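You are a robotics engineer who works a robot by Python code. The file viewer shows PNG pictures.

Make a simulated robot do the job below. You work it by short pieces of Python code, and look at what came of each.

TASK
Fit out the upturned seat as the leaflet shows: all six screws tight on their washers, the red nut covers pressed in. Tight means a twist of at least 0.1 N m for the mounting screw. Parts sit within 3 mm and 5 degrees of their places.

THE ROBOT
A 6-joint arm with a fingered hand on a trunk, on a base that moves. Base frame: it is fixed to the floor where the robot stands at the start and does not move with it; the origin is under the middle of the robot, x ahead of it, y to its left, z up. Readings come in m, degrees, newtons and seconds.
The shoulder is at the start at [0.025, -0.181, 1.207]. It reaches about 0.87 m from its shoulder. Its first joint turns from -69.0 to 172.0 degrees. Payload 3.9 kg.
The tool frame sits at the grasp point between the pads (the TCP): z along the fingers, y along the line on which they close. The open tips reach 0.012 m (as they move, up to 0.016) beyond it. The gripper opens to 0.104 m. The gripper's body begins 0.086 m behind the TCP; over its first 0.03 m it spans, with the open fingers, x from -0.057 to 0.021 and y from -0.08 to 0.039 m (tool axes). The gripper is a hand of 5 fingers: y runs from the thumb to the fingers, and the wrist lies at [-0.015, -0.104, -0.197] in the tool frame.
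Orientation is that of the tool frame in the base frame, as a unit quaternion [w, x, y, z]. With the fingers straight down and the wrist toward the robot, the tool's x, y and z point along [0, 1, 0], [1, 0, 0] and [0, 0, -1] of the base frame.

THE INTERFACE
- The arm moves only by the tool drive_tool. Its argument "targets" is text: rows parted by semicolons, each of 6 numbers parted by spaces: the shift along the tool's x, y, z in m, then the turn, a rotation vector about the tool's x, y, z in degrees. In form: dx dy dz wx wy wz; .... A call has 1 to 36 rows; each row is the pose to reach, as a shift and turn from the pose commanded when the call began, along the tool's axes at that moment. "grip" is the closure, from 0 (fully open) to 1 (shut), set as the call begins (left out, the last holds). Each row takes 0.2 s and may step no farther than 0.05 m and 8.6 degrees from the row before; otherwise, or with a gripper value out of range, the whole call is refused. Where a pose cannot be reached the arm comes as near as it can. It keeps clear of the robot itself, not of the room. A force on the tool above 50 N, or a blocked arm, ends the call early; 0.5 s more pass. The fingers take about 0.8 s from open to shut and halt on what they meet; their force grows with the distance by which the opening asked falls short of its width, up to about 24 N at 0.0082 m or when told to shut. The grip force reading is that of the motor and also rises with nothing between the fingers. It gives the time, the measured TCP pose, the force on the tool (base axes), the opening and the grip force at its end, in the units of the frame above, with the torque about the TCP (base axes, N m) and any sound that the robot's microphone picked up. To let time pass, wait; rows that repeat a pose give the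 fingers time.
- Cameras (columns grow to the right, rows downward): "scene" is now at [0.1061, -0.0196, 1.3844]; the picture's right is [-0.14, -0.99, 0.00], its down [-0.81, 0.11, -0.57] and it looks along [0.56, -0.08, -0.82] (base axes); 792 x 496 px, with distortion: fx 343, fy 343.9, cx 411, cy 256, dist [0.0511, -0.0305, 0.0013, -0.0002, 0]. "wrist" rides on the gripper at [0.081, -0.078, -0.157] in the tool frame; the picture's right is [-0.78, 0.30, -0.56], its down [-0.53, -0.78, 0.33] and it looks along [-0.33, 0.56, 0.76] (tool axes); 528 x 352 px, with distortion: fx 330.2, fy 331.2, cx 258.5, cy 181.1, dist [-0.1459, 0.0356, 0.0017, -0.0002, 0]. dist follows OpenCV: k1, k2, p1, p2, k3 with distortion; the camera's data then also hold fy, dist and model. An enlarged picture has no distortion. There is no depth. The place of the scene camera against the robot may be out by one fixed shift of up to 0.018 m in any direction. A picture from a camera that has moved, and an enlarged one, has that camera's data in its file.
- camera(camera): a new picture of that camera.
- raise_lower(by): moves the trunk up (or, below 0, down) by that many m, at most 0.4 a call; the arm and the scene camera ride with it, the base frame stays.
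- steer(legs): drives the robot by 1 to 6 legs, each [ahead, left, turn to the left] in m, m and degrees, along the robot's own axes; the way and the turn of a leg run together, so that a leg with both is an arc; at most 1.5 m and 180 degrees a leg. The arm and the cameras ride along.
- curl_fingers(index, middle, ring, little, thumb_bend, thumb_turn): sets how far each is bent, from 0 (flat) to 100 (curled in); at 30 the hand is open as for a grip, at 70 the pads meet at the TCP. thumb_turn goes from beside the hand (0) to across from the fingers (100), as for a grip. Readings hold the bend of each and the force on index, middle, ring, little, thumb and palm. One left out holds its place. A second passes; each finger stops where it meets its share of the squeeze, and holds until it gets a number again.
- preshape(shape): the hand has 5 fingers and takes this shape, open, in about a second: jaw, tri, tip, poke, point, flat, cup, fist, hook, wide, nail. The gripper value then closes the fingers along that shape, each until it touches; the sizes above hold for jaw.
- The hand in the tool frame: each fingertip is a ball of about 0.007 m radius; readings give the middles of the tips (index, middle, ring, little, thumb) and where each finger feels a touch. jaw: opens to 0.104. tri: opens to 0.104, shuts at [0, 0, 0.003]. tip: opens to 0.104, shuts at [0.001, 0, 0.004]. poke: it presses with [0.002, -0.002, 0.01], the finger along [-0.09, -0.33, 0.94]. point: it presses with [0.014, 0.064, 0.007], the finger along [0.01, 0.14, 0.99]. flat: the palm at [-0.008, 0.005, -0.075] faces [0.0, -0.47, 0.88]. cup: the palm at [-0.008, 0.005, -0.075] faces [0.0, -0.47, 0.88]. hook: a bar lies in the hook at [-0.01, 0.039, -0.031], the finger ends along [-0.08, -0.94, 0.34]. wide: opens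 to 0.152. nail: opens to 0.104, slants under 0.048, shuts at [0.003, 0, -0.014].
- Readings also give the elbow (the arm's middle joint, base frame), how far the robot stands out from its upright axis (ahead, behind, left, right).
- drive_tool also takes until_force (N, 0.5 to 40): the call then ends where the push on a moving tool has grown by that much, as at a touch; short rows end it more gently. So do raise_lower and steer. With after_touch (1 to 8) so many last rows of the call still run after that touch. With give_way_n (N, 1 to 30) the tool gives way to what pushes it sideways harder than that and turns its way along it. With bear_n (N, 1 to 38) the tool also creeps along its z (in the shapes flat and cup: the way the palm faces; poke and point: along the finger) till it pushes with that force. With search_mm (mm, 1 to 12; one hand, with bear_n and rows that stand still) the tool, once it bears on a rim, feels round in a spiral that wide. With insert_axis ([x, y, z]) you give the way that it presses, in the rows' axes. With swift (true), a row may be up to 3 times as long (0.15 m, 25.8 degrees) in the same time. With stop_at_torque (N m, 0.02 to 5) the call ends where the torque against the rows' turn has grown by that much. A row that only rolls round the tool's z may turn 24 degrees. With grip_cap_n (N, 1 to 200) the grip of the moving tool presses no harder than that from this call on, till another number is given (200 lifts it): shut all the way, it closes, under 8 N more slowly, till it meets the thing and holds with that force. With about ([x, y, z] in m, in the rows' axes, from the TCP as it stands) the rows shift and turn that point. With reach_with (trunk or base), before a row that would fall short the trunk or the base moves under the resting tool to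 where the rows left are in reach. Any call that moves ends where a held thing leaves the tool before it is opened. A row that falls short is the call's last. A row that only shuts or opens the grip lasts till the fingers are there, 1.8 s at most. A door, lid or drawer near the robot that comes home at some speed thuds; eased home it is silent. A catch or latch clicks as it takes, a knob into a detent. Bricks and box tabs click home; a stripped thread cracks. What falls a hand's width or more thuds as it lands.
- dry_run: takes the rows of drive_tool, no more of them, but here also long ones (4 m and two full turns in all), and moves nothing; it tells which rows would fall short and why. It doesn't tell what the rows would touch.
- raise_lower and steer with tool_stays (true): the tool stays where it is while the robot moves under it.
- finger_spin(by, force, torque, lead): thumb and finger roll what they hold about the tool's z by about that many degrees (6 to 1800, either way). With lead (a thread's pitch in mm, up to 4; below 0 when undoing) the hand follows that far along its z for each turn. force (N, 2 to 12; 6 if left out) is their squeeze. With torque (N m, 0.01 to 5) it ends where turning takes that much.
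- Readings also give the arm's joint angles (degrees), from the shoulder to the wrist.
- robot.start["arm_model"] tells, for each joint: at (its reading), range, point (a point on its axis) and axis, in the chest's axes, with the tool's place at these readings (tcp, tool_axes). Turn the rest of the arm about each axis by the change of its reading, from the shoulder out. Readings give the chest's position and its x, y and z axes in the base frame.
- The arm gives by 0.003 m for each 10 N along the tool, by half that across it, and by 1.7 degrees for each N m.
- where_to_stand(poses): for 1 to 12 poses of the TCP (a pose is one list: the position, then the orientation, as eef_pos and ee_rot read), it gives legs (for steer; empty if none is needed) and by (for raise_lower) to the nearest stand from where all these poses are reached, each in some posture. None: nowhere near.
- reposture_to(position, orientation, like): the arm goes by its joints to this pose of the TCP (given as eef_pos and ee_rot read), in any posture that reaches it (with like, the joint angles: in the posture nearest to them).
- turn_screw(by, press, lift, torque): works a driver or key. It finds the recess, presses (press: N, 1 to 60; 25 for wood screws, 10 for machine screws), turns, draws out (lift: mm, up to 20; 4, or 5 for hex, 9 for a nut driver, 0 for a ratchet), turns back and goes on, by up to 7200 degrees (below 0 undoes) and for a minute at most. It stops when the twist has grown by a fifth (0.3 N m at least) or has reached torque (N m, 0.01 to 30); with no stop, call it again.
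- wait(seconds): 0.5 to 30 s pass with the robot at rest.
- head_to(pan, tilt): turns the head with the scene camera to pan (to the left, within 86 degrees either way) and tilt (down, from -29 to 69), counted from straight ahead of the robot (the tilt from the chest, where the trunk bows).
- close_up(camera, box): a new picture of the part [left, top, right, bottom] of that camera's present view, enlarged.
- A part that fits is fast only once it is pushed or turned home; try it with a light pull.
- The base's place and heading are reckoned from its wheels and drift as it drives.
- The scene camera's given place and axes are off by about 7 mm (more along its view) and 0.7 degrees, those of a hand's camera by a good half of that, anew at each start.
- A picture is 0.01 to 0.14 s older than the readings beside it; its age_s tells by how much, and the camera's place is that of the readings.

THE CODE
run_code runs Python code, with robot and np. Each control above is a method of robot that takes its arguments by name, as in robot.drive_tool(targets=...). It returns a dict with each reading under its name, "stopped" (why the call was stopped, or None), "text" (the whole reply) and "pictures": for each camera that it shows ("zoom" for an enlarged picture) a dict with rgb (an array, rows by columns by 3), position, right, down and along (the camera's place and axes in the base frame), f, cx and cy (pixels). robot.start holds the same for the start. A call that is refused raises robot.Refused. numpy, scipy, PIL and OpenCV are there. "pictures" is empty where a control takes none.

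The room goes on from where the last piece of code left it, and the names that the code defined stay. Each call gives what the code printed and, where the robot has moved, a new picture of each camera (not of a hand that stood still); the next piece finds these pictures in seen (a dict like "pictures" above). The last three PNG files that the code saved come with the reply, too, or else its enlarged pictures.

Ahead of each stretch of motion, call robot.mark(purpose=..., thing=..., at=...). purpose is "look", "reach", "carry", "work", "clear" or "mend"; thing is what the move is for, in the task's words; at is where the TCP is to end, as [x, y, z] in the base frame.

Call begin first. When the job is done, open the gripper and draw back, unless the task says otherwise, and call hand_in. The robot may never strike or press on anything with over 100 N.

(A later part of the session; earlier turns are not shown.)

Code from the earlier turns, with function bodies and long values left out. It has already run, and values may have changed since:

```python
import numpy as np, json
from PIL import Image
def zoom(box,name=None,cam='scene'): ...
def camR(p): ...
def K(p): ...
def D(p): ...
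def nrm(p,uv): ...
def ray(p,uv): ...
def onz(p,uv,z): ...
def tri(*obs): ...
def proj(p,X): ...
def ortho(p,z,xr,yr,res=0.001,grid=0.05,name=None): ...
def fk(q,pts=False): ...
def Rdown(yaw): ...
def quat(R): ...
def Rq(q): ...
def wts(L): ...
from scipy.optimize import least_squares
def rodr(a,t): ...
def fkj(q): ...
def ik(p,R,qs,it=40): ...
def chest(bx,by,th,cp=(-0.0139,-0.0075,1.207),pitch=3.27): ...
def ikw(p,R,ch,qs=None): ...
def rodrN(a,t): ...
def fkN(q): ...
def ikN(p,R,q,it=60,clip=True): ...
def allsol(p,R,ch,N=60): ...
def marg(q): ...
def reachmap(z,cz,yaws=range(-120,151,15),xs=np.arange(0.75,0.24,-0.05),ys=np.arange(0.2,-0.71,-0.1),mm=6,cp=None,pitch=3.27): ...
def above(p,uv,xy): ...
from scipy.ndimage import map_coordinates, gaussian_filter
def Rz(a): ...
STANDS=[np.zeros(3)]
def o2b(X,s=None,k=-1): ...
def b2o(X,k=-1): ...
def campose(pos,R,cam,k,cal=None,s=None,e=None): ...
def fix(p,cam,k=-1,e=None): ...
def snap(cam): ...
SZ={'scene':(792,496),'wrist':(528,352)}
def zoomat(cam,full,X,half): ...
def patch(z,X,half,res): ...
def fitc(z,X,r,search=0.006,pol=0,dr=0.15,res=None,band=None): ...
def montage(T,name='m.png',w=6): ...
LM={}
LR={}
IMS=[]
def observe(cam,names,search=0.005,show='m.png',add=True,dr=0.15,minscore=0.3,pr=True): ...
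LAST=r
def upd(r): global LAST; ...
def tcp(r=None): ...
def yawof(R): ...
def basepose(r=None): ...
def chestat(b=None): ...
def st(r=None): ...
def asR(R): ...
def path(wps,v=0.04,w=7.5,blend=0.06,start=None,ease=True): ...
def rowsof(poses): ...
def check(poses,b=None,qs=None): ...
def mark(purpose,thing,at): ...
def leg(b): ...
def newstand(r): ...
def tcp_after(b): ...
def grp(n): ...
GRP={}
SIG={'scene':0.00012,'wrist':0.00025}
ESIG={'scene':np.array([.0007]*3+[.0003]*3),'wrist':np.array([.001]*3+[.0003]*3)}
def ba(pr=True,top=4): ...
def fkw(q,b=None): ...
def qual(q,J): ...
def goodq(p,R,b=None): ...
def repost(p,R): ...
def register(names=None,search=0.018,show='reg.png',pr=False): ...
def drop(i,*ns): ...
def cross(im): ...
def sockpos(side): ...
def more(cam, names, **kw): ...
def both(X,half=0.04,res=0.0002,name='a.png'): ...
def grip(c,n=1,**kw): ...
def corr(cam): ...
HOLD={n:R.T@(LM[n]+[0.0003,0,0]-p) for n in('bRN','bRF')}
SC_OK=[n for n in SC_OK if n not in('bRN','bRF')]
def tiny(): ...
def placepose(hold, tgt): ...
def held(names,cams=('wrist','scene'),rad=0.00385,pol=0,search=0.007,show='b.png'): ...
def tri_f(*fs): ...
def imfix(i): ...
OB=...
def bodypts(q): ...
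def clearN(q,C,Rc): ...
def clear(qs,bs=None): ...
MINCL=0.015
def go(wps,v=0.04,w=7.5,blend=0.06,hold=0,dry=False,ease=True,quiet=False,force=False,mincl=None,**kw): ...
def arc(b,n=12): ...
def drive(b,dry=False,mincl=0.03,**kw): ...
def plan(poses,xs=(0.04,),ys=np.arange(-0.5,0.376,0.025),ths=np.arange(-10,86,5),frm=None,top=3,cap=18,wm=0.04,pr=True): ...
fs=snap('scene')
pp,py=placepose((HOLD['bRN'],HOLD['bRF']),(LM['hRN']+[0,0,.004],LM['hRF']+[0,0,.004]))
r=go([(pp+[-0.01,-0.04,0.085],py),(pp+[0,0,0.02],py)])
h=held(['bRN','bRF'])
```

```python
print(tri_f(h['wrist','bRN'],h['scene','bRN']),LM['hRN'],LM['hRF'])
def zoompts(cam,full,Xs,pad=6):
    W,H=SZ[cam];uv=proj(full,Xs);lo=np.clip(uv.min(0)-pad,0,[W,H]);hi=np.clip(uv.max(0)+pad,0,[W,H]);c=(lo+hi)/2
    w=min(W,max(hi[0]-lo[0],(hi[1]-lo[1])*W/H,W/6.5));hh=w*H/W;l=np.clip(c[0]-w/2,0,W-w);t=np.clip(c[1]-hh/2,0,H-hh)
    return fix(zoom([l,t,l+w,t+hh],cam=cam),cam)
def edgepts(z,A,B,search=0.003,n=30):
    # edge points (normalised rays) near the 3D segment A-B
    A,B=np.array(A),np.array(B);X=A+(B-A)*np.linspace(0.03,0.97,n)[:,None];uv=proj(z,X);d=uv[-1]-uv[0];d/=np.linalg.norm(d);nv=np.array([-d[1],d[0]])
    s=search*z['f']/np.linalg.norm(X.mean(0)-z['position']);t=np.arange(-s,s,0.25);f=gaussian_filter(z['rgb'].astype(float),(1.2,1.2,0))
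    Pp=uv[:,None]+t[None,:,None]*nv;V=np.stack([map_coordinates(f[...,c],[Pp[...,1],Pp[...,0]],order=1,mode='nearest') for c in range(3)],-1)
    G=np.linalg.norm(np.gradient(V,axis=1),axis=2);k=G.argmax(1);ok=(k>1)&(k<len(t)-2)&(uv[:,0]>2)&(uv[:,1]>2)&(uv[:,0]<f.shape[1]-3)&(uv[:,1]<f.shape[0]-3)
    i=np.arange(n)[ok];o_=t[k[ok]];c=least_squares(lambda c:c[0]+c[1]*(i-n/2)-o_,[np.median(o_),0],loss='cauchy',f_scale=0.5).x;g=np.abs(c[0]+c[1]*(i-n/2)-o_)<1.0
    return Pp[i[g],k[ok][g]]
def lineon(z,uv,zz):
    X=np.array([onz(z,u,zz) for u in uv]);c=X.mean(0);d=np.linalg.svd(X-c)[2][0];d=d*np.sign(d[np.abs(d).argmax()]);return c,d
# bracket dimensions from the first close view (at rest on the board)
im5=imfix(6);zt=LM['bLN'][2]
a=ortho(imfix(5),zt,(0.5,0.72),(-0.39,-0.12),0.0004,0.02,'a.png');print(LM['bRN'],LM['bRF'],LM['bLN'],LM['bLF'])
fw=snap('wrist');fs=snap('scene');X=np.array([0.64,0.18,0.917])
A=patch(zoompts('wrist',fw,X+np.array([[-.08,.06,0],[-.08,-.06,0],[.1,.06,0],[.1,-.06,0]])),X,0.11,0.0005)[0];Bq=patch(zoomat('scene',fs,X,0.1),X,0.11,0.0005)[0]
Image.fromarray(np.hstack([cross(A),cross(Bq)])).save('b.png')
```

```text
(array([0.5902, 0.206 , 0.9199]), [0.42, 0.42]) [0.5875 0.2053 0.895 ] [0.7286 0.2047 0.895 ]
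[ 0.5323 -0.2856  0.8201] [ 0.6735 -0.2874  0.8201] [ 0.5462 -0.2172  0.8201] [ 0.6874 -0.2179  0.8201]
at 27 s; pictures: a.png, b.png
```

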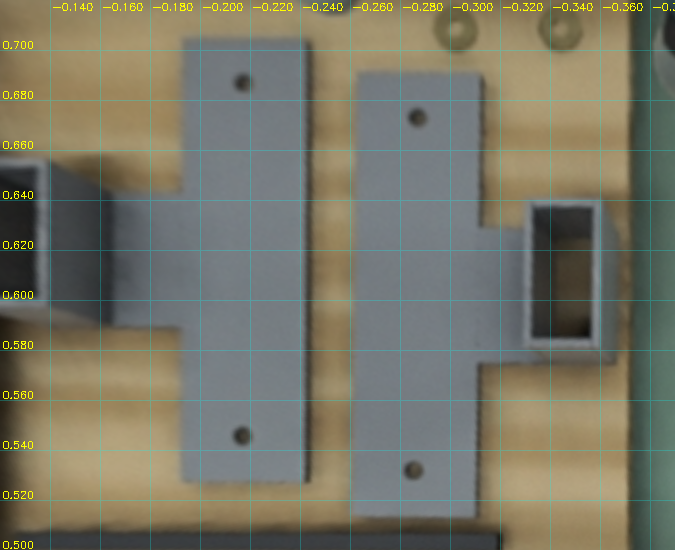

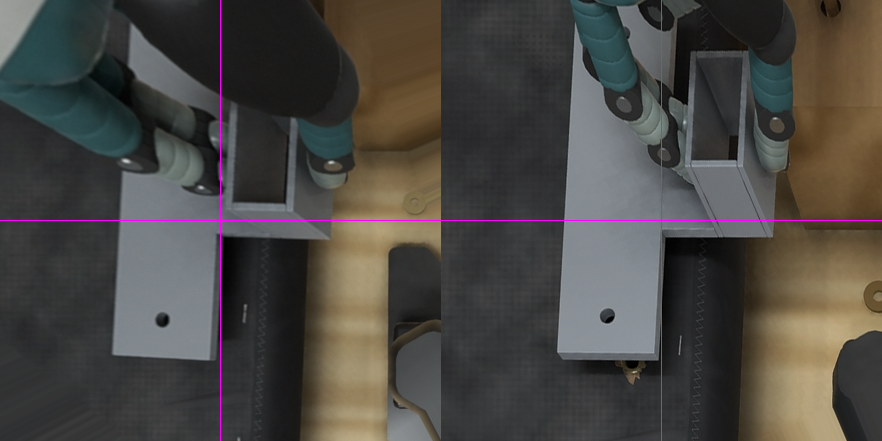

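```python
def brk(N,ang,side,segs=(('wrist',-0.085,-0.012),('scene',-0.085,0.03)),edge=1,search=0.004):
    # N near hole, ang heading; long edge on the +y (edge=1) or -y side
    u=Rz(np.radians(ang))[:,0];v=Rz(np.radians(ang))[:,1];c=N+u*0.0706;out={}
    for cam,a,b in segs:
        A,Bq=c+u*a+v*0.0245*edge,c+u*b+v*0.0245*edge;z=zoompts(cam,snap(cam),[A,Bq],12);uv=edgepts(z,A,Bq,search,40);cc,d=lineon(z,uv,N[2])
        nn=np.cross(cc-z['position'],d);nn/=np.linalg.norm(nn);out[cam]=(cc,d,nn)
        print(cam,len(uv),'heading %.2f'%np.degrees(np.arctan2(d[1],d[0])),'dist to hole %.2f'%(1000*np.cross(d,cc-N)[2]))
    if len(out)==2:
        d=np.cross(out['wrist'][2],out['scene'][2]);d/=np.linalg.norm(d)*np.sign(d[0]);print('3D: heading %.2f pitch %.2f'%(np.degrees(np.arctan2(d[1],d[0])),np.degrees(np.arcsin(d[2]))))
    return out
N=tri_f(h['wrist','bRN'],h['scene','bRN'])[0]
e=brk(N,-2.9,'R')
d=LM['hRF']-LM['hRN'];print('target heading',np.degrees(np.arctan2(d[1],d[0])));tiny()
```

```text
wrist 40 heading -3.20 dist to hole 24.08
scene 40 heading -3.17 dist to hole 23.57
3D: heading -3.13 pitch -0.07
target heading -0.23574453925870792
at 27 s; pictures: m.png
```

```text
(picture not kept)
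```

```python
def fix(p,cam,k=-1,e=None):
    if e is None:
        kk=k%len(STANDS)
        for im in IMS[::-1]:
            if im['cam']==cam and im['k']==kk and np.allclose(im['pos'],p['position'],atol=1e-6) and np.allclose(im['R'],camR(p),atol=1e-6): e=im['e'];break
    q=dict(p); pos,R=campose(np.array(p['position'],float),camR(p),cam,k,e=e)
    q.update(position=pos,right=R[:,0],down=R[:,1],along=R[:,2],raw=p); return q
h=held(['bRN'],show=None);N,er=tri_f(h['wrist','bRN'],h['scene','bRN']);print(N,er)
e=brk(N,-3.1,'R')
hd=np.mean([np.degrees(np.arctan2(e[c][1][1],e[c][1][0])) for c in e])
p,R=tcp();F=N+Rz(np.radians(hd))[:,0]*0.1412
HOLD={'bRN':R.T@(N-p),'bRF':R.T@(F-p)};print(HOLD)
pp,py=placepose((HOLD['bRN'],HOLD['bRF']),(LM['hRN']+[0,0,.004],LM['hRF']+[0,0,.004]));print(pp,py)
r=go([(pp+[0,0,0.008],py),(pp+[0,0,-0.006],py)],v=0.004,w=1.5,blend=0.003,until_force=3)
h=held(['bRN']);N,er=tri_f(h['wrist','bRN'],h['scene','bRN']);print(N,er)
```

```text
wrist bRN [0.5907 0.2067 0.919 ] [1.35 1.37 0.  ] r 3.70 s 0.98
scene bRN [0.5911 0.2064 0.919 ] [1.77 1.08 0.  ] r 3.70 s 0.99
[0.5906 0.2061 0.9196] [0.04, 0.04]
wrist 40 heading -3.14 dist to hole 23.53
scene 40 heading -3.16 dist to hole 23.99
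3D: heading -3.21 pitch 0.08
{'bRN': array([0.0693, 0.0664, 0.0187]), 'bRF': array([-0.0718,  0.0597,  0.019 ])}
[0.6595 0.142  0.9179] 92.48615869835066
t=29.3 p=[0.6599 0.141  0.9156] yaw=92.55 tilt=[0.22 0.46] F=[-0.5, 0.5, 0.3] T=[0.02, -0.04, 0.04] w=0.0198 gf=24.2 ff=[12.0, 11.5, 0.0, 0.0, 23.2, 0.1] q=[42, 14, 0, 71, 40, -88, -48] cz=1.273 stop=stopped in row 9: the force on the tool changed by as much as was asked; the commanded pose now lies on the row's line, as far along as the tool got
   > touch: [[0.0085, 0.0104, 0.0039], [-0.008, 0.0124, 0.0037], -, -, [-0.001, -0.0164, 0.0034]]
   > joints allow a turn about the tool's z of: [160.0, -30.0]
   > stops so far: 1
   > stopped in row 9: the force on the tool changed by as much as was asked; the commanded pose now lies on the row's line, as far along as the tool got
wrist bRN [0.5836 0.1987 0.8971] [-4.15 -5.7   0.  ] r 3.55 s 0.61
scene bRN [0.5834 0.1982 0.8971] [-4.44 -6.2   0.  ] r 3.81 s 0.89
[0.5836 0.1985 0.8971] [0.23, 0.23]
at 29 s; pictures: scene, wrist, b.png
```

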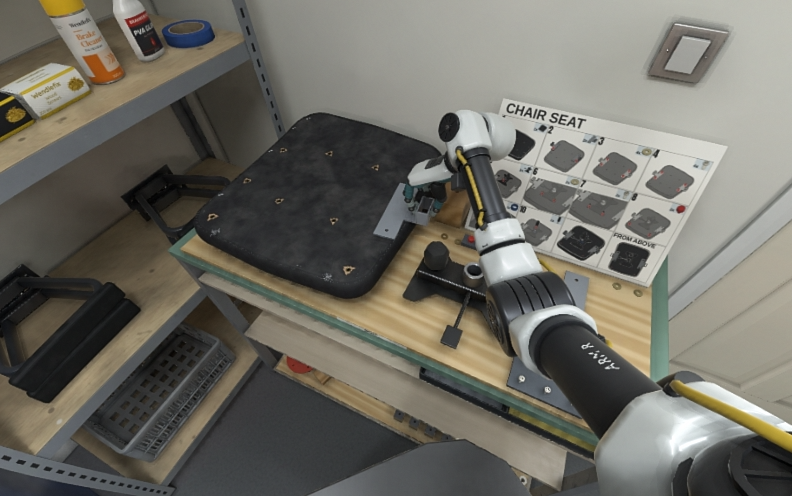

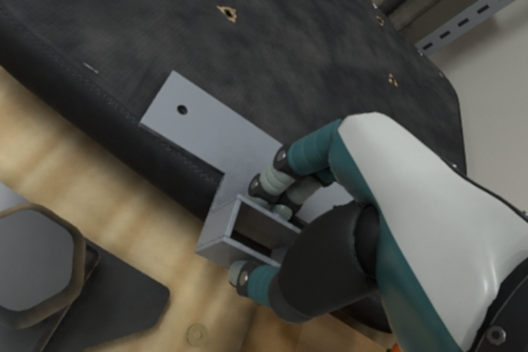

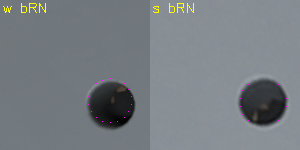

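```python
o=observe('wrist',['cR','mRN','mLN','hLN'],search=0.006,show=None,dr=0.08,minscore=0.45)
o=observe('scene',[n for n in SC_OK if n not in('w2','w3','w4','hRN','hRF')],search=0.004,dr=0.06,show=None,pr=False,minscore=0.6)
ba()
p,R=tcp();HOLD['bRN']=R.T@(np.array([0.5836,0.198,0.899])-p)
h=held(['bRN'],search=0.004);N,er=tri_f(h['wrist','bRN'],h['scene','bRN']);print(N,er)
fw=snap('wrist');fs=snap('scene');X=np.array([0.66,0.18,0.899])
A=patch(zoompts('wrist',fw,X+np.array([[-.1,.06,0],[-.1,-.06,0],[.1,.06,0],[.1,-.06,0]])),X,0.11,0.0005)[0];Bq=patch(zoomat('scene',fs,X,0.1),X,0.11,0.0005)[0]
Image.fromarray(np.hstack([cross(A),cross(Bq)])).save('a.png')
print(LAST['fingertips'],LAST['bend'])
```

```text
mRN [0.5632 0.3185 0.895 ] d(mm)=[ 1.23 -2.08] r=3.53 s=0.63
scene [-5.4  6.8  2.8 -1.4 -6.1  6.2 -4.3 -0.6 -3.2] +- [0.6 1.2 1.4 5.3 4.3 4.5 4.4 5.4 5.1]
wrist [ 3.  -4.4 -4.1 -0.2  0.6 -0.3] +- [1.5 1.2 1.6 1.7 1.2 2.2]
z {'brk': (np.float64(0.8201), np.float64(2.9)), 'mech': (np.float64(0.8325), np.float64(2.9)), 'scr': (np.float64(0.8353), np.float64(2.9)), 'seat': (np.float64(0.8949), np.float64(2.9)), 'wash': (np.float64(0.8169), np.float64(2.9))}
stand [  1.    6.3 -15.4] +- [1.  1.  0.8]
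median res 0.46 worst [(5, 'w3', np.float64(2.8)), (3, 'w3', np.float64(2.5)), (5, 'bRF', np.float64(1.6)), (10, 'kF', np.float64(1.1))] e/sig rms 0.74
wrist bRN [0.5827 0.1974 0.899 ] [-0.9  -0.64  0.  ] r 3.78 s 0.99
scene bRN [0.5829 0.1967 0.899 ] [-0.73 -1.27  0.  ] r 3.80 s 0.99
[0.5826 0.1967 0.8995] [0.2, 0.2]
[[0.0093, 0.0164, 0.0041], [-0.0098, 0.0172, 0.0037], [-0.0251, -0.0035, -0.0664], [-0.0365, -0.0056, -0.0708], [-0.0008, -0.0214, 0.0035]] [64.0, 63.0, 100.0, 100.0, 62.0, 100.0]
at 29 s; pictures: b.png, a.png
```

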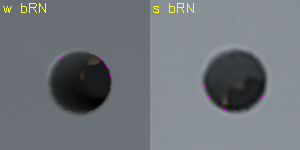

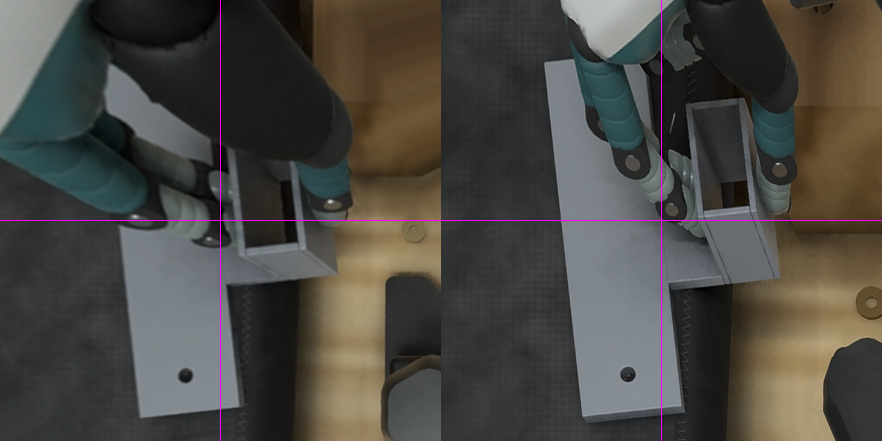

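```python
def brk_pose(side,hd0,edge=1,segs=(('wrist',-0.085,-0.012),('scene',-0.085,0.03)),search=0.006,zfix=None,show='b.png',cams=('wrist','scene')):
    n='b%sN'%side;h=held([n],search=search,show=show,cams=cams)
    if len(h)==2 and zfix is None: N,er=tri_f(h['wrist',n],h['scene',n])
    else:
        f=h['wrist',n];o_=f['z']['position'];d=f['C']-o_;N=o_+d*((f['C'][2] if zfix is None else zfix)-o_[2])/d[2];er=None
    for it in range(2):
        e=brk(N,hd0,side,segs,edge,0.004 if it==0 else 0.002);hd0=np.mean([np.degrees(np.arctan2(e[c][1][1],e[c][1][0])) for c in e])
    p,R=tcp();F=N+Rz(np.radians(hd0))[:,0]*0.1412
    HOLD[n]=R.T@(N-p);HOLD['b%sF'%side]=R.T@(F-p)
    print('N',N,er,'heading %.2f in hand %.2f'%(hd0,hd0+90-yawof(R)),'err near',((N-LM['h%sN'%side])*1000).round(2),'far',((F-LM['h%sF'%side])*1000).round(2))
    return N,F,hd0
N,F,hd=brk_pose('R',6.2,show=None)
pp,py=placepose((HOLD['bRN'],HOLD['bRF']),(LM['hRN']+[0,0,.0045],LM['hRF']+[0,0,.0045]));print(pp,py)
p,R=tcp();pp[2]=p[2]+0.003
r=go([(p+[0,0,0.004],None),(pp,py)],v=0.004,w=2.5,blend=0.002)
N,F,hd=brk_pose('R',0)
```

```text
wrist bRN [0.5827 0.1973 0.899 ] [-0.9  -0.65  0.  ] r 3.77 s 0.99
scene bRN [0.5829 0.1967 0.899 ] [-0.74 -1.27  0.  ] r 3.80 s 0.99
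wrist 40 heading 6.16 dist to hole 24.98
scene 40 heading 6.18 dist to hole 24.69
3D: heading 6.19 pitch -0.04
wrist 40 heading 6.15 dist to hole 24.99
scene 40 heading 6.19 dist to hole 24.69
3D: heading 6.21 pitch -0.06
N [0.5826 0.1967 0.8995] [0.2, 0.2] heading 6.17 in hand 3.62 err near [-5.63 -7.82  4.62] far [-6.36  8.12  4.62]
[0.6589 0.1402 0.916 ] 86.07255276435558
t=30.6 p=[0.6589 0.1411 0.9184] yaw=86.25 tilt=[-0.01 -0.34] F=[0.1, 0.1, -1.0] T=[-0.05, 0.02, 0.02] w=0.0195 gf=23.6 ff=[13.3, 10.3, 0.0, 0.1, 23.5, 0.1] q=[41, 14, 0, 75, 37, -87, -41] cz=1.273 stop=None
   > touch: [[0.0097, 0.0112, 0.0043], [-0.0092, 0.0106, 0.0042], -, -, [0.0014, -0.0161, 0.0034]]
   > joints allow a turn about the tool's z of: [150.0, -40.0]
   > stops so far: 1
wrist bRN [0.5922 0.2068 0.9018] [4.18 1.6  0.  ] r 3.68 s 0.98
scene bRN [0.5904 0.2072 0.9018] [2.43 1.99 0.  ] r 3.75 s 0.99
wrist 40 heading -4.79 dist to hole 24.20
scene 24 heading -4.53 dist to hole 24.34
3D: heading -4.12 pitch -0.70
wrist 40 heading -4.76 dist to hole 24.20
scene 40 heading -4.53 dist to hole 24.33
3D: heading -4.15 pitch -0.65
N [0.5924 0.2084 0.8996] [0.15, 0.15] heading -4.65 in hand -0.90 err near [4.09 3.83 4.7 ] far [ 3.71 -6.84  4.7 ]
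at 31 s; pictures: scene, wrist, b.png
```

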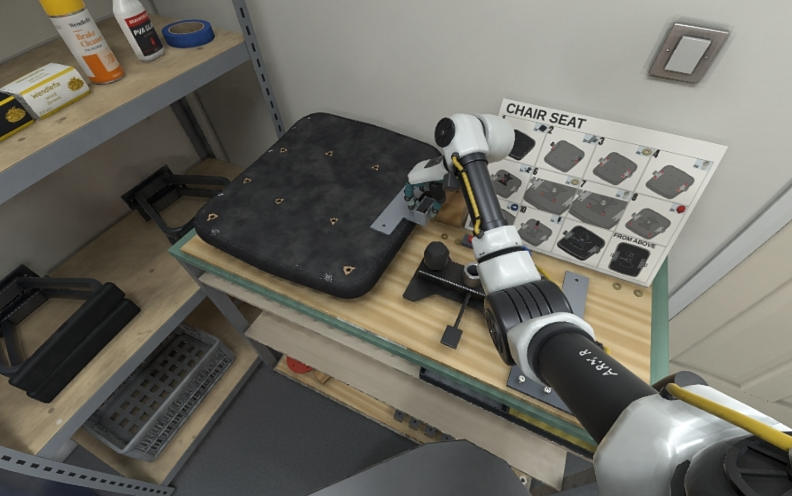

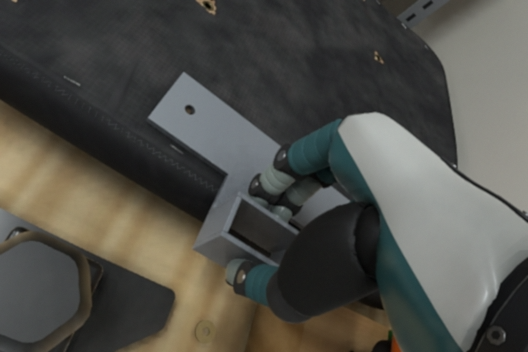

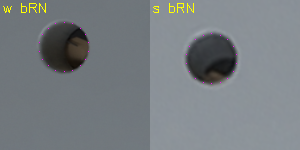

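```python
p,R=tcp();print(HOLD)
pp,py=placepose((HOLD['bRN'],HOLD['bRF']),(LM['hRN']+[0,0,.0045],LM['hRF']+[0,0,.0045]));print(pp,py)
pp[2]=0.9168
r=go([(pp,py)],v=0.002,w=1.2,grip=0.78,hold=2);print(r['fingertips'],r['bend'])
N,F,hd=brk_pose('R',0)
```

```text
{'bRN': array([0.0708, 0.0629, 0.0184]), 'bRF': array([-0.0704,  0.0607,  0.0185])}
[0.6596 0.1424 0.9178] 90.58725687524077
t=32.4 p=[0.6596 0.143  0.9154] yaw=90.03 tilt=[-0.46  0.12] F=[0.3, -0.4, 1.3] T=[-0.04, -0.02, -0.05] w=0.0248 gf=6.8 ff=[2.8, 2.2, 0.0, 0.0, 5.9, 0.0] q=[42, 14, 0, 72, 39, -88, -45] cz=1.273 stop=None
   > mean force: [0.36, -0.91, 0.96]
   > touch: [[0.0087, 0.012, 0.0034], [-0.0078, 0.0123, 0.0037], -, -, [0.0003, -0.0153, 0.0034]]
   > joints allow a turn about the tool's z of: [150.0, -30.0]
   > stops so far: 1
[[0.0094, 0.0178, 0.0037], [-0.0096, 0.0175, 0.0042], [-0.0253, -0.0059, -0.0634], [-0.037, -0.0049, -0.0693], [0.0009, -0.0222, 0.0034]] [62.0, 63.0, 100.0, 100.0, 59.0, 100.0]
wrist bRN [0.5924 0.2104 0.8976] [3.77 4.57 0.  ] r 3.57 s 0.33
scene bRN [0.5934 0.2093 0.8976] [4.75 3.4  0.  ] r 3.80 s 0.99
wrist 40 heading -3.88 dist to hole 26.42
scene 30 heading -3.72 dist to hole 24.61
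3D: heading -3.50 pitch -0.38
wrist 40 heading -3.87 dist to hole 26.41
scene 40 heading -3.72 dist to hole 24.64
3D: heading -3.52 pitch -0.35
N [0.5922 0.2087 0.8993] [0.25, 0.25] heading -3.79 in hand -3.83 err near [3.94 4.17 4.48] far [ 3.72 -4.41  4.48]
at 32 s; pictures: scene, wrist, b.png
```

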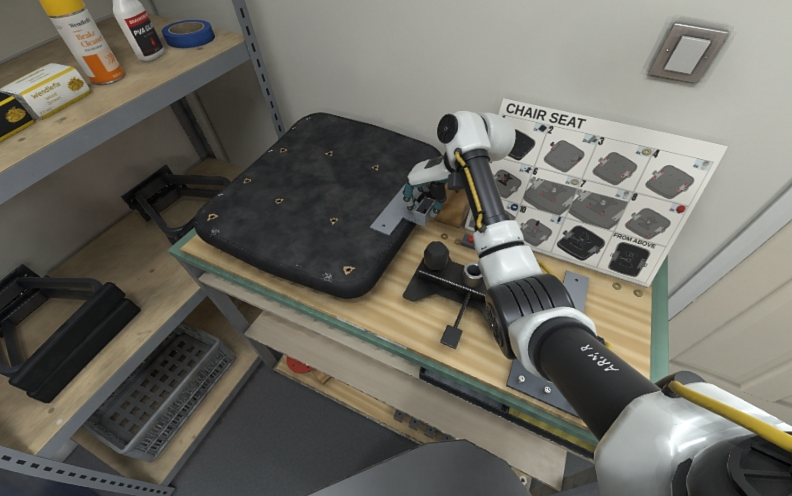

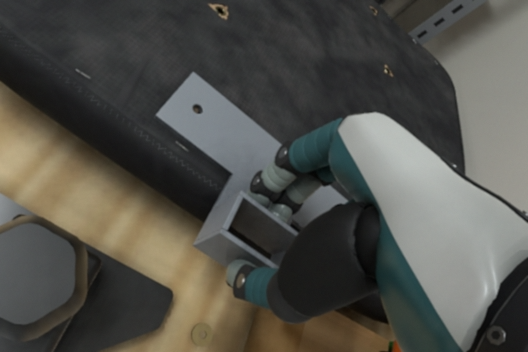

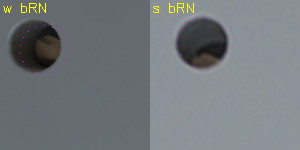

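```python
p,R=tcp()
r=go([(np.r_[p[0],p[1]-0.001,p[2]+0.003],90.0)],v=0.002,w=1.2,grip=0.815,hold=2);print(r['fingertips'],r['bend'])
p,R=tcp();HOLD['bRN']=R.T@(np.array([0.590,0.2065,0.8995])-p)
N,F,hd=brk_pose('R',-1.5,search=0.007)
```

```text
t=34.1 p=[0.6599 0.1406 0.9195] yaw=90.61 tilt=[ 0.23 -0.23] F=[0.5, -0.6, -1.9] T=[-0.03, 0.01, -0.04] w=0.0230 gf=11.8 ff=[5.0, 4.5, 0.0, 0.0, 9.8, 0.1] q=[42, 14, 0, 73, 39, -88, -45] cz=1.273 stop=None
   > mean force: [0.22, -0.05, -1.49]
   > touch: [[0.0088, 0.0127, 0.0034], [-0.0082, 0.0112, 0.0038], -, -, [-0.0002, -0.016, 0.0031]]
   > joints allow a turn about the tool's z of: [150.0, -40.0]
   > stops so far: 1
[[0.0092, 0.0179, 0.0048], [-0.0086, 0.017, 0.0042], [-0.0244, -0.0036, -0.0657], [-0.0365, -0.0046, -0.0707], [0.0019, -0.021, 0.0027]] [62.0, 63.0, 100.0, 100.0, 60.0, 100.0]
wrist bRN [0.5925 0.2069 0.8995] [2.54 0.4  0.  ] r 3.76 s 0.97
scene bRN [0.5913 0.2064 0.8995] [ 1.3  -0.07  0.  ] r 3.78 s 0.99
wrist 40 heading -2.80 dist to hole 24.89
scene 40 heading -2.70 dist to hole 24.25
3D: heading -2.58 pitch -0.22
wrist 40 heading -2.80 dist to hole 24.89
scene 40 heading -2.72 dist to hole 24.26
3D: heading -2.60 pitch -0.20
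N [0.5925 0.2073 0.8985] [0.38, 0.38] heading -2.76 in hand -3.36 err near [4.22 2.77 3.59] far [ 4.14 -3.25  3.59]
at 34 s; pictures: scene, wrist, b.png
```

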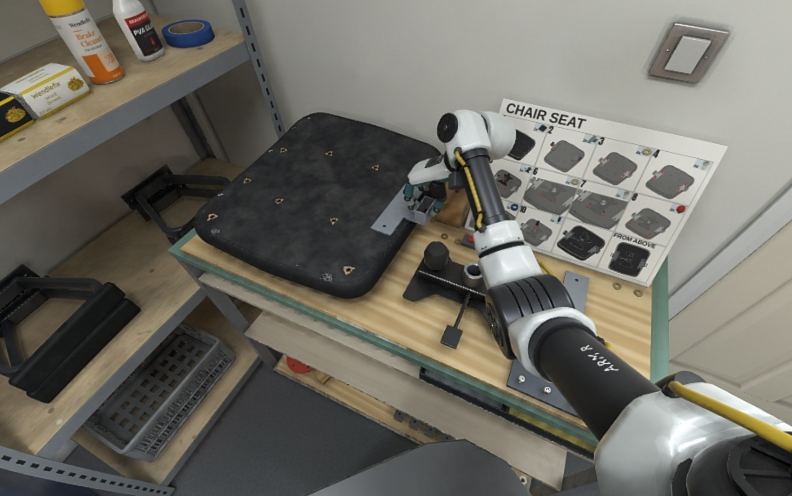

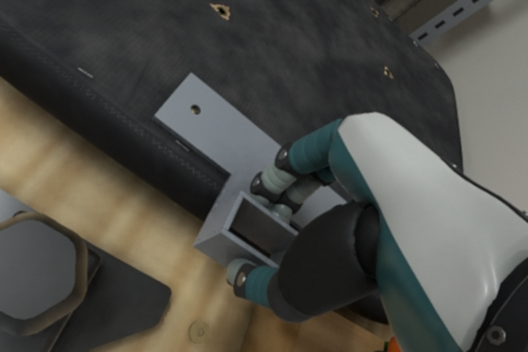

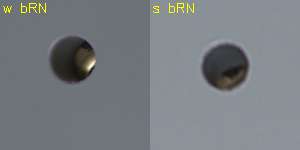

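```python
def nudge(d,dyaw=0,n=3,hold=0,quiet=False,**kw):
    p,R=tcp();v=R.T@np.array(d,float);w=R.T@np.array([0,0,dyaw])
    rows=[np.r_[v,w]*(k+1)/n for k in range(n)];rows+=[rows[-1]]*hold
    r=upd(robot.drive_tool(targets='; '.join(' '.join('%.5f'%x for x in row) for row in rows),**kw))
    if not quiet or r['stopped']: st(r)
    return r
def corr2(N,F,A,Bt):
    p,R=tcp();d=F-N;e=Bt-A;a=np.arctan2(e[1],e[0])-np.arctan2(d[1],d[0]);c=p+Rz(a)@((N+F)/2-p);t=(A+Bt)/2-c;t[2]=0
    return t,np.degrees(a)
t,a=corr2(N,F,LM['hRN'],LM['hRF']);print(t,a)
r=nudge(t,a,n=4)
N,F,hd=brk_pose('R',-0.5,search=0.006)
```

```text
[-0.0015  0.0002  0.    ] 2.444668136390626
t=35.5 p=[0.6588 0.1407 0.9196] yaw=92.55 tilt=[ 0.23 -0.23] F=[0.1, -0.5, -2.1] T=[-0.01, -0.01, -0.02] w=0.0233 gf=10.0 ff=[5.3, 4.7, 0.0, 0.0, 9.6, 0.1] q=[42, 14, 0, 72, 40, -89, -47] cz=1.273 stop=None
   > touch: [[0.0081, 0.0132, 0.0042], [-0.0081, 0.0119, 0.0035], -, -, [0.0002, -0.016, 0.0034]]
   > joints allow a turn about the tool's z of: [160.0, -30.0]
   > stops so far: 1
wrist bRN [0.5898 0.209  0.8986] [0.65 3.89 0.  ] r 3.78 s 0.94
scene bRN [0.589  0.2058 0.8986] [-0.17  0.74  0.  ] r 3.79 s 0.98
wrist 40 heading -1.48 dist to hole 26.01
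scene 40 heading -1.44 dist to hole 23.21
3D: heading -1.39 pitch -0.09
wrist 40 heading -1.47 dist to hole 26.02
scene 40 heading -1.45 dist to hole 23.21
3D: heading -1.42 pitch -0.05
N [0.5893 0.2067 0.8995] [1.26, 1.26] heading -1.46 in hand -4.01 err near [1.03 2.13 4.6 ] far [ 1.07 -0.7   4.6 ]
at 35 s; pictures: scene, wrist, b.png
```

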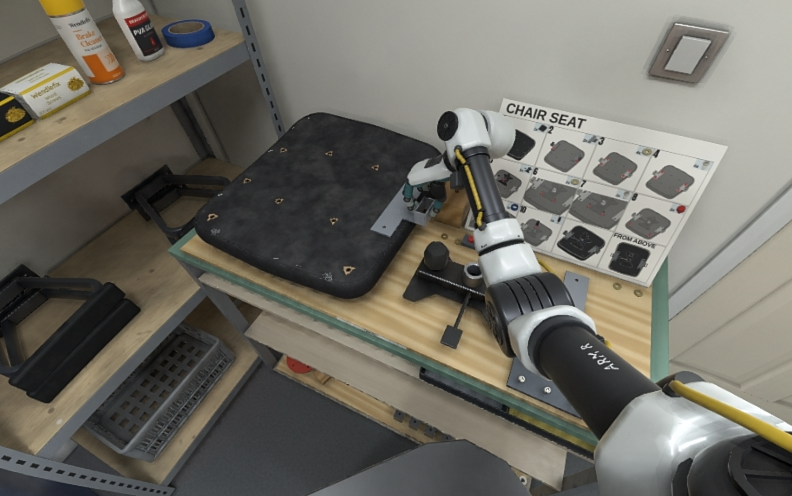

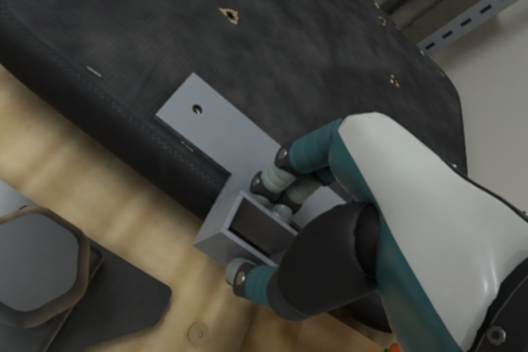

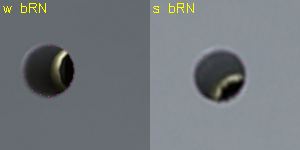

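```python
ECACHE=[]
def fix(p,cam,k=-1,e=None):
    if e is None:
        kk=k%len(STANDS)
        for im in ECACHE[::-1]+IMS[::-1]:
            if im['cam']==cam and im['k']==kk and np.allclose(im['pos'],p['position'],atol=1e-6) and np.allclose(im['R'],camR(p),atol=1e-6): e=im['e'];break
    q=dict(p); pos,R=campose(np.array(p['position'],float),camR(p),cam,k,e=e)
    q.update(position=pos,right=R[:,0],down=R[:,1],along=R[:,2],raw=p); return q
ESIG['wrist']=np.array([.003]*3+[.0005]*3)
def localfix(cam,names,search=0.006,minscore=0.45,show=None,pr=True):
    o=observe(cam,names,search=search,show=show,add=False,dr=0.08,minscore=minscore,pr=False)
    if not o: print('localfix: nothing seen');return None
    raw=list(o.values())[0]['z']['raw'];pos,R=np.array(raw['position'],float),camR(raw);U={}
    for n,f in o.items(): xc=(f['C']-f['z']['position'])@camR(f['z']);U[n]=xc[:2]/xc[2]
    def res(e):
        p,Rr=campose(pos,R,cam,-1,e=e);out=[]
        for n,u in U.items(): xc=(LM[n]-p)@Rr;out+=list((xc[:2]/xc[2]-u)/np.hypot(SIG[cam],0.00015/xc[2]))
        return np.array(out)
    sg=ESIG[cam]*(1 if cam=='wrist' else 2)
    x=least_squares(lambda x:np.r_[res(x*sg),x],np.zeros(6),loss='soft_l1',f_scale=2).x;e=x*sg
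    ECACHE.append(dict(cam=cam,k=len(STANDS)-1,pos=pos,R=R,e=e));del ECACHE[:-6]
    if pr: print('localfix',cam,list(o),'e/sig',x.round(1),'max res %.1f'%np.abs(res(e)).max())
    return e
SEATV=['mRN','mRF','mLN','mLF','cR','cL','hLN','hLF']
def brk_now(side,hd0,edge=1,segs=(('wrist',-0.085,-0.012),('scene',-0.085,0.03)),zt=0.8993):
    localfix('scene',SEATV,0.003);localfix('wrist',[n for n in SEATV if n not in('mRF','mLF')])
    n='b%sN'%side;h=held([n],search=0.006);N={}
    for cam in('wrist','scene'):
        f=h[cam,n];o_=f['z']['position'];d=f['C']-o_;N[cam]=o_+d*(zt-o_[2])/d[2];print(cam,'near err',((N[cam]-LM['h%sN'%side])*1000).round(2))
    N=N['scene'];e=brk(N,hd0,side,segs,edge,0.003);hd=np.mean([np.degrees(np.arctan2(e[c][1][1],e[c][1][0])) for c in e]);F=N+Rz(np.radians(hd))[:,0]*0.1412
    p,R=tcp();HOLD[n]=R.T@(N-p);print('far err',((F-LM['h%sF'%side])*1000).round(2));return N,F,hd
N,F,hd=brk_now('R',-1.45)
t,a=corr2(N,F,LM['hRN'],LM['hRF']);print(t,a)
r=nudge(t,a*1.25,n=3)
N,F,hd=brk_now('R',-0.4)
```

```text
localfix scene ['mRN', 'mRF', 'mLN', 'mLF', 'cR', 'cL', 'hLN', 'hLF'] e/sig [ 0.1 -0.1  0.   0.2  0.2  0.1] max res 0.6
localfix wrist ['mRN', 'hLF'] e/sig [-0.4  0.1  0.3 -2.1 -2.6 -0.7] max res 1.7
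wrist bRN [0.5884 0.2063 0.8995] [-0.85 -0.38  0.  ] r 3.76 s 0.95
scene bRN [0.5884 0.2056 0.8995] [-0.91 -1.07  0.  ] r 3.78 s 0.99
wrist near err [0.19 1.89 4.43]
scene near err [0.26 1.14 4.43]
wrist 40 heading -1.47 dist to hole 25.09
scene 40 heading -1.48 dist to hole 24.64
3D: heading -1.50 pitch 0.03
far err [ 0.3  -1.73  4.43]
[0.001  0.0003 0.    ] 1.1647434301064048
t=36.3 p=[0.6587 0.1404 0.9189] yaw=94.16 tilt=[ 0.35 -0.22] F=[-0.8, 0.7, -1.1] T=[-0.01, 0.01, -0.02] w=0.0233 gf=10.9 ff=[5.9, 4.3, 0.0, 0.0, 9.9, 0.0] q=[43, 14, 0, 71, 40, -90, -49] cz=1.273 stop=None
   > touch: [[0.0086, 0.0125, 0.0037], [-0.0091, 0.0119, 0.0049], -, -, [0.0003, -0.0145, 0.0035]]
   > joints allow a turn about the tool's z of: [160.0, -30.0]
   > stops so far: 1
localfix scene ['mRN', 'mRF', 'mLN', 'mLF', 'cR', 'cL', 'hLN', 'hLF'] e/sig [ 0.1 -0.1  0.   0.3  0.1  0.1] max res 0.6
localfix wrist ['mRN', 'hLF'] e/sig [ 1.1  1.7 -1.2 -1.1 -0.   0.8] max res 0.7
wrist bRN [0.5884 0.2062 0.8985] [1.7  2.78 0.  ] r 3.75 s 0.95
scene bRN [0.5894 0.2055 0.8985] [2.77 2.11 0.  ] r 3.79 s 0.98
wrist near err [0.08 0.9  4.43]
scene near err [0.48 0.55 4.43]
wrist 40 heading -0.75 dist to hole 24.66
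scene 40 heading -0.64 dist to hole 24.64
3D: heading -0.52 pitch -0.24
far err [ 0.55 -0.4   4.43]
at 36 s; pictures: scene, wrist, b.png
```

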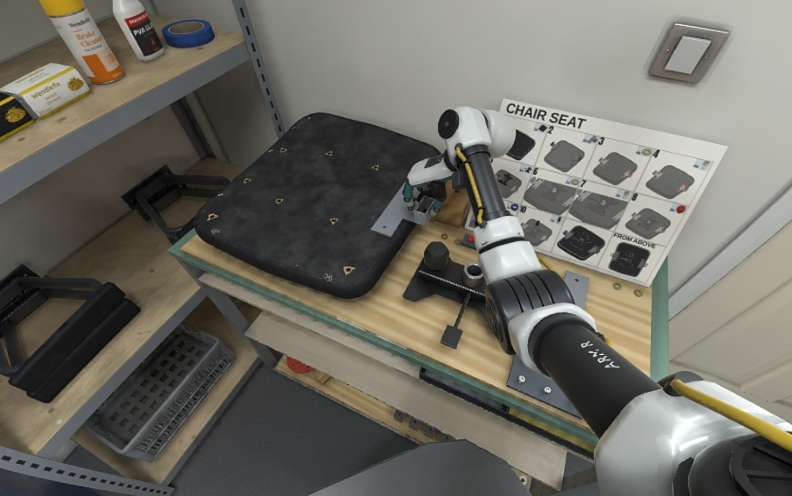

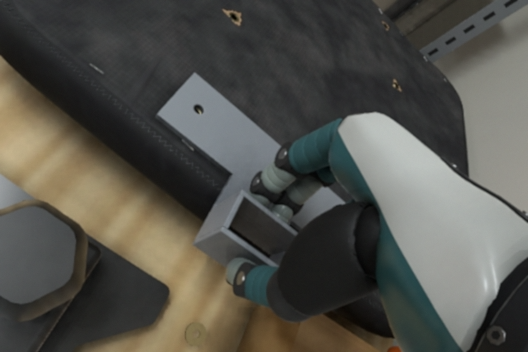

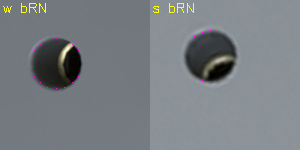

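```python
r=nudge([0,0,-0.002],0.7,n=3)
N,F,hd=brk_now('R',-0.4)
```

```text
t=37.5 p=[0.6594 0.1402 0.918 ] yaw=94.96 tilt=[ 0.35 -0.22] F=[-0.3, -0.5, -0.8] T=[0.03, 0.01, 0.0] w=0.0234 gf=11.8 ff=[5.8, 4.3, 0.0, 0.0, 10.2, 0.0] q=[44, 14, 0, 70, 41, -90, -50] cz=1.273 stop=None
   > touch: [[0.0088, 0.0136, 0.0039], [-0.0097, 0.0119, 0.0026], -, -, [0.0012, -0.0162, 0.0033]]
   > joints allow a turn about the tool's z of: [160.0, -30.0]
   > stops so far: 1
localfix scene ['mRN', 'mRF', 'mLN', 'mLF', 'cR', 'cL', 'hLN', 'hLF'] e/sig [ 0.1 -0.1  0.1  0.2  0.2  0. ] max res 0.6
localfix wrist ['mRN', 'hLF'] e/sig [ 0.4  0.4 -1.3 -1.6 -1.2  0.1] max res 1.2
wrist bRN [0.5882 0.2054 0.8984] [-0.36  1.53  0.  ] r 3.79 s 0.99
scene bRN [0.5887 0.2049 0.8984] [0.16 1.01 0.  ] r 3.79 s 0.99
wrist near err [-0.1   0.11  4.43]
scene near err [-0.3  -0.06  4.43]
wrist 40 heading -0.11 dist to hole 25.05
scene 40 heading -0.06 dist to hole 24.85
3D: heading -0.01 pitch -0.11
far err [-0.22  0.5   4.43]
at 38 s; pictures: scene, wrist, b.png
```

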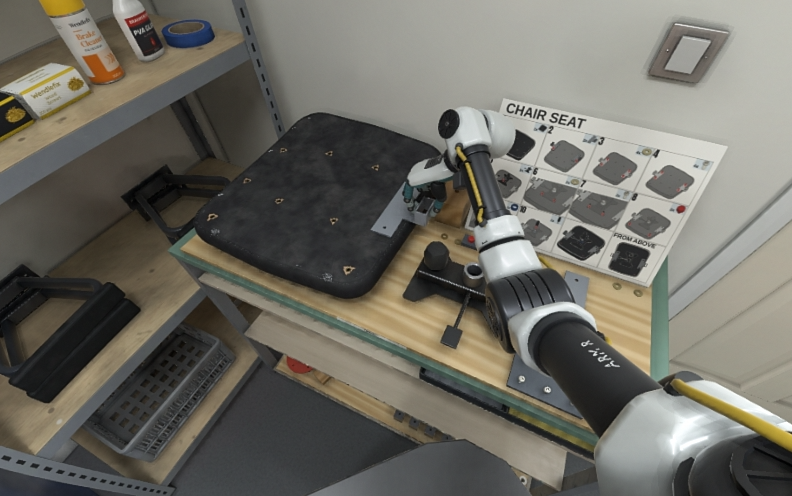

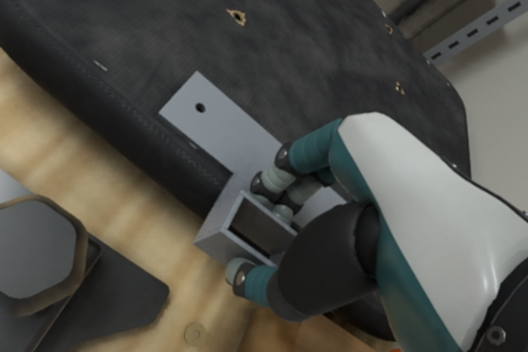

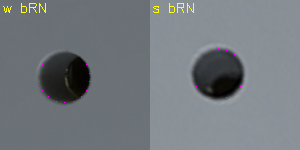

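```python
p,R=tcp();mark('clear','right arm bracket',p+[0,0,0.06])
r=grip(0.55)
r=go([(p+[0,0,0.035],None),(p+[-0.01,-0.03,0.085],92)],v=0.03,blend=0.02)
LM['aRN']=LM['hRN']+[0,0,0.0044];LM['aRF']=LM['hRF']+[0,0,0.0044];LR['aRN']=LR['aRF']=(0.00378,0)
localfix('scene',SEATV,0.003);localfix('wrist',['mRN','cR','mLN','hLN'])
o=observe('scene',['aRN','aRF'],search=0.004,add=False,show='a.png',dr=0.06)
o=observe('wrist',['aRN','aRF'],search=0.004,add=False,show='b.png',dr=0.06)
```

```text
t=39.1 p=[0.6589 0.1397 0.9183] yaw=95.08 tilt=[0.34 0.01] F=[0.3, 0.0, 0.2] T=[-0.01, -0.04, 0.03] w=0.0470 gf=0.0 ff=[0.0, 0.0, 0.0, 0.0, 0.0, 0.1] q=[43, 14, 0, 70, 41, -90, -50] cz=1.273 stop=None
   > mean force: [0.13, 0.1, -0.06]
   > joints allow a turn about the tool's z of: [160.0, -30.0]
   > stops so far: 1
   tips [[0.0086, 0.0308, 0.0041], [-0.0089, 0.0311, 0.0033], [-0.0251, -0.0075, -0.0558], [-0.0357, -0.0091, -0.0622], [-0.0002, -0.0311, 0.0027]]
t=40.5 p=[0.6488 0.1105 1.0027] yaw=91.87 tilt=[ 0.   -0.23] F=[0.1, 0.3, -0.6] T=[0.0, 0.0, -0.03] w=0.0470 gf=0.1 ff=[0.0, 0.0, 0.1, 0.1, 0.1, 0.0] q=[43, 19, 0, 86, 45, -101, -37] cz=1.273 stop=None
   > joints allow a turn about the tool's z of: [150.0, -40.0]
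   > stops so far: 1
localfix scene ['mRN', 'mRF', 'mLN', 'mLF', 'cR', 'cL', 'hLN', 'hLF'] e/sig [ 0.1 -0.1 -0.   0.2 -0.1  0.1] max res 0.6
localfix wrist ['mRN', 'cR', 'mLN'] e/sig [-0.2 -0.4  0.4 -0.2 -2.4 -0.1] max res 0.9
aRN [0.588  0.2045 0.8993] d(mm)=[-0.24 -0.03] r=3.78 s=0.99
aRF [0.7293 0.2048 0.8993] d(mm)=[-0.03  1.01] r=3.76 s=0.98
aRN [0.5881 0.2048 0.8993] d(mm)=[-0.2   0.24] r=3.77 s=0.99
aRF [0.7296 0.2052 0.8993] d(mm)=[0.24 1.39] r=3.75 s=0.98
at 41 s; pictures: scene, wrist, a.png, b.png
```

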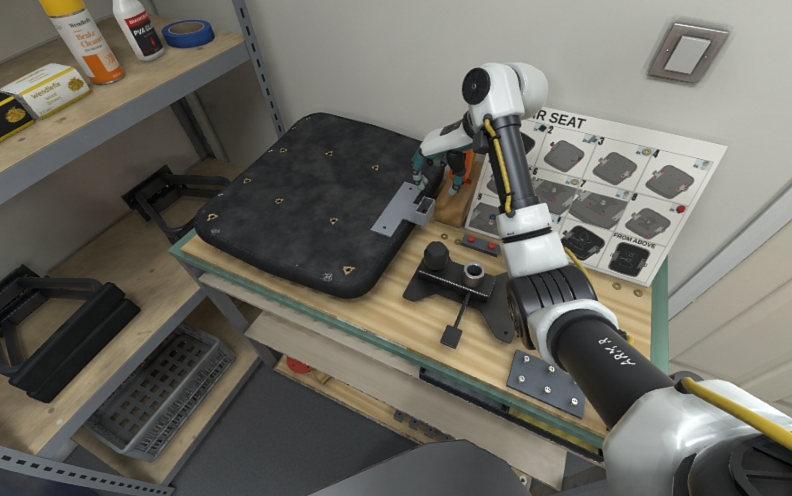

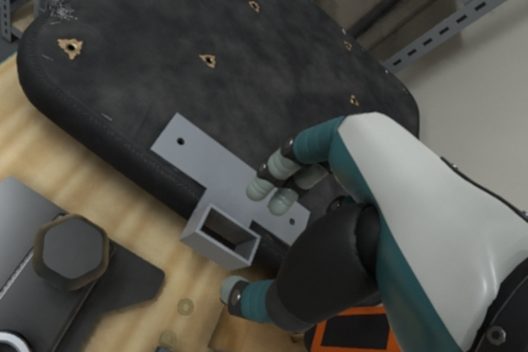

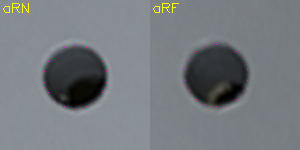

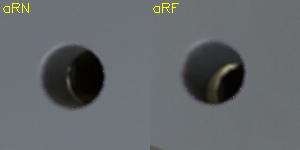

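```python
LM['aRN']=np.array([0.5880,0.2046,0.8993]);LM['aRF']=np.array([0.7294,0.2049,0.8993]);GRP['aRN']=GRP['aRF']=GRP['aLN']=GRP['aLF']='arm'
SC_OK=[n for n in SC_OK if n not in('hRN','hRF')]+['aRN','aRF']
OB['sockR']=((0.63,0.125,0.89),(0.69,0.155,0.93))
sp,sa=sockpos('L');print(sp,sa)
b3=plan([(np.r_[sp[:2],0.838],90),(np.r_[sp[:2],0.97],90)],top=5)
pl=(LM['hLN']+LM['hLF'])/2+[0,0.0662,0.023];print(pl)
b4=plan([(pl,90),(pl+[0,-0.03,0.055],90)],frm=b3,top=5)
print('shelf beam',end=' ')
fs=snap('scene');z=zoom([120,0,330,140],'a.png')
```

```text
[ 0.6174 -0.152   0.8201] -0.3592012487033073
[ 0.04  0.1  25.  ] margin 15 clr 0.030 [[18, 49, 0, 71, 83, -86, -79], [17, 64, 0, 86, 97, -89, -65]]
[ 0.04   0.125 25.   ] margin 15 clr 0.043 [[18, 51, 0, 67, 85, -87, -83], [16, 66, 0, 82, 100, -89, -69]]
[ 0.04  0.1  20.  ] margin 15 clr 0.039 [[27, 40, 0, 66, 73, -93, -82], [29, 50, 0, 82, 84, -100, -66]]
[ 0.04  0.15 25.  ] margin 14 clr 0.057 [[19, 52, 0, 62, 86, -88, -87], [16, 68, 0, 78, 101, -90, -73]]
[ 0.04   0.125 20.   ] margin 15 clr 0.052 [[28, 42, 0, 62, 74, -93, -86], [29, 53, 0, 79, 86, -100, -69]]
[0.6612 0.6509 0.9179]
[ 0.04   0.325 45.   ] margin 18 clr 0.080 [[56, 6, 0, 48, 32, -78, -49], [53, 10, 0, 63, 34, -89, -44]]
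[ 0.04  0.3  50.  ] margin 22 clr 0.081 [[55, 10, 0, 48, 33, -77, -47], [52, 14, 0, 64, 35, -88, -41]]
[ 0.04   0.275 55.   ] margin 26 clr 0.083 [[54, 14, 0, 48, 34, -75, -45], [51, 18, 0, 65, 37, -86, -38]]
[ 0.04  0.35 45.  ] margin 21 clr 0.081 [[51, 9, 0, 56, 34, -81, -48], [49, 12, 0, 69, 37, -92, -43]]
[ 0.04   0.325 50.   ] margin 24 clr 0.082 [[50, 12, 0, 57, 35, -80, -45], [48, 16, 0, 70, 38, -90, -40]]
shelf beam
at 41 s; pictures: a.png
```

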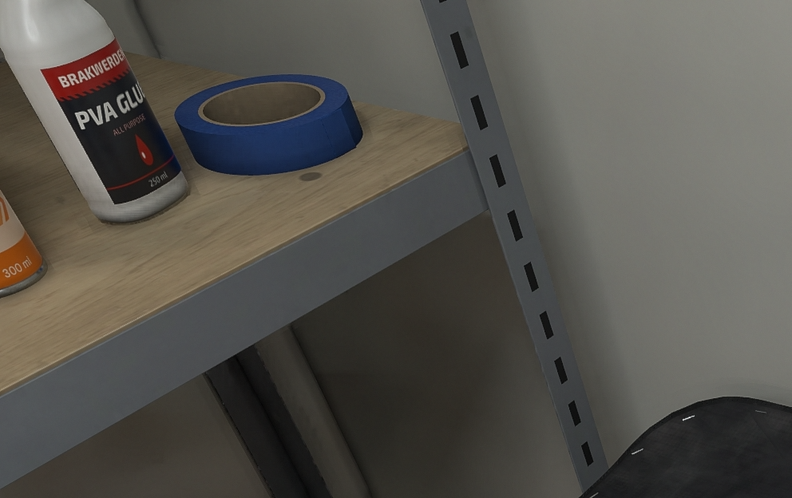

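```python
B=(0.04,0.125,23)
mark('reach','left arm bracket',np.r_[sp[:2],0.838])
r=drive(B)
o=register(show=None);ba(pr=False)
sp,sa=sockpos('L');hov=np.r_[sp[:2],0.885]
r=go([(np.r_[sp[:2]+[0.01,0.03],0.97],85),(hov,90+sa)],grip=0.47)
o=observe('wrist',['bLN','kN','kF','s1','s2'],search=0.006,show='b.png',dr=0.08,minscore=0.7)
o=observe('scene',SC_OK,search=0.004,dr=0.06,show=None,pr=False,minscore=0.7)
ba()
sp,sa=sockpos('L');print(sp,sa,tcp()[0])
_=both(np.r_[sp[:2],sp[2]+0.030])
```

```text
sweep clearance 0.050 hand-drivers at step 11, base max x 0.042, tcp x max 0.680 end [0.68  0.098 1.003] yaw 71 | base [ 0.0363  0.1261 23.5163]
t=42.9 p=[0.6787 0.1036 1.0025] yaw=71.06 tilt=[-0.13 -0.09] F=[-0.5, -0.2, 0.5] T=[-0.01, 0.01, 0.01] w=0.0470 gf=0.0 ff=[0.1, 0.1, 0.0, 0.1, 0.0, 0.1] q=[43, 19, 0, 86, 45, -101, -37] cz=1.273 stop=None
   > stops so far: 1
registered on 14/14: shift at base [-1.5 -3.8] mm, turn 0.30 deg, rms 0.22 mm; out: []
t=45.7 p=[ 0.6178 -0.1525  0.8834] yaw=89.39 tilt=[-0.11  0.  ] F=[0.0, -0.3, -0.4] T=[-0.01, 0.01, 0.02] w=0.0538 gf=0.0 ff=[0.0, 0.1, 0.0, 0.0, 0.0, 0.0] q=[19, 53, 0, 75, 86, -90, -75] cz=1.272 stop=None
   > joints allow a turn about the tool's z of: [180.0, -30.0]
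   > stops so far: 1
bLN [ 0.5449 -0.2185  0.8207] d(mm)=[-1.33 -0.12] r=3.80 s=0.98
kN [ 0.4883 -0.109   0.833 ] d(mm)=[-1.22 -0.21] r=3.63 s=0.98
kF [ 0.6381 -0.1101  0.833 ] d(mm)=[-1.44 -0.42] r=3.63 s=0.99
scene [-5.4  7.6  3.3 -1.7 -6.7  4.2 -3.4 -1.7 -5.3] +- [0.5 1.6 2.  5.3 4.3 4.4 4.5 5.5 5.1]
wrist [ 1.8 -3.4 -3.8 -0.2  0.8 -0.7] +- [2.1 1.7 2.2 1.8 1.4 2.3]
z {'arm': (np.float64(0.9064), np.float64(23.8)), 'brk': (np.float64(0.8206), np.float64(2.9)), 'mech': (np.float64(0.8328), np.float64(2.9)), 'scr': (np.float64(0.8357), np.float64(2.9)), 'seat': (np.float64(0.8949), np.float64(2.9)), 'wash': (np.float64(0.8174), np.float64(2.9))}
stand [  3.    2.6 -10.6] +- [1.1 0.9 0.9]
median res 0.41 worst [(5, 'w3', np.float64(2.8)), (3, 'w3', np.float64(2.5)), (19, 'w2', np.float64(1.4)), (5, 'bRF', np.float64(1.3))] e/sig rms 0.51
[ 0.6172 -0.153   0.8206] -0.42012346989384064 [ 0.6181 -0.1527  0.8834]
at 46 s; pictures: scene, wrist, b.png, a.png
```

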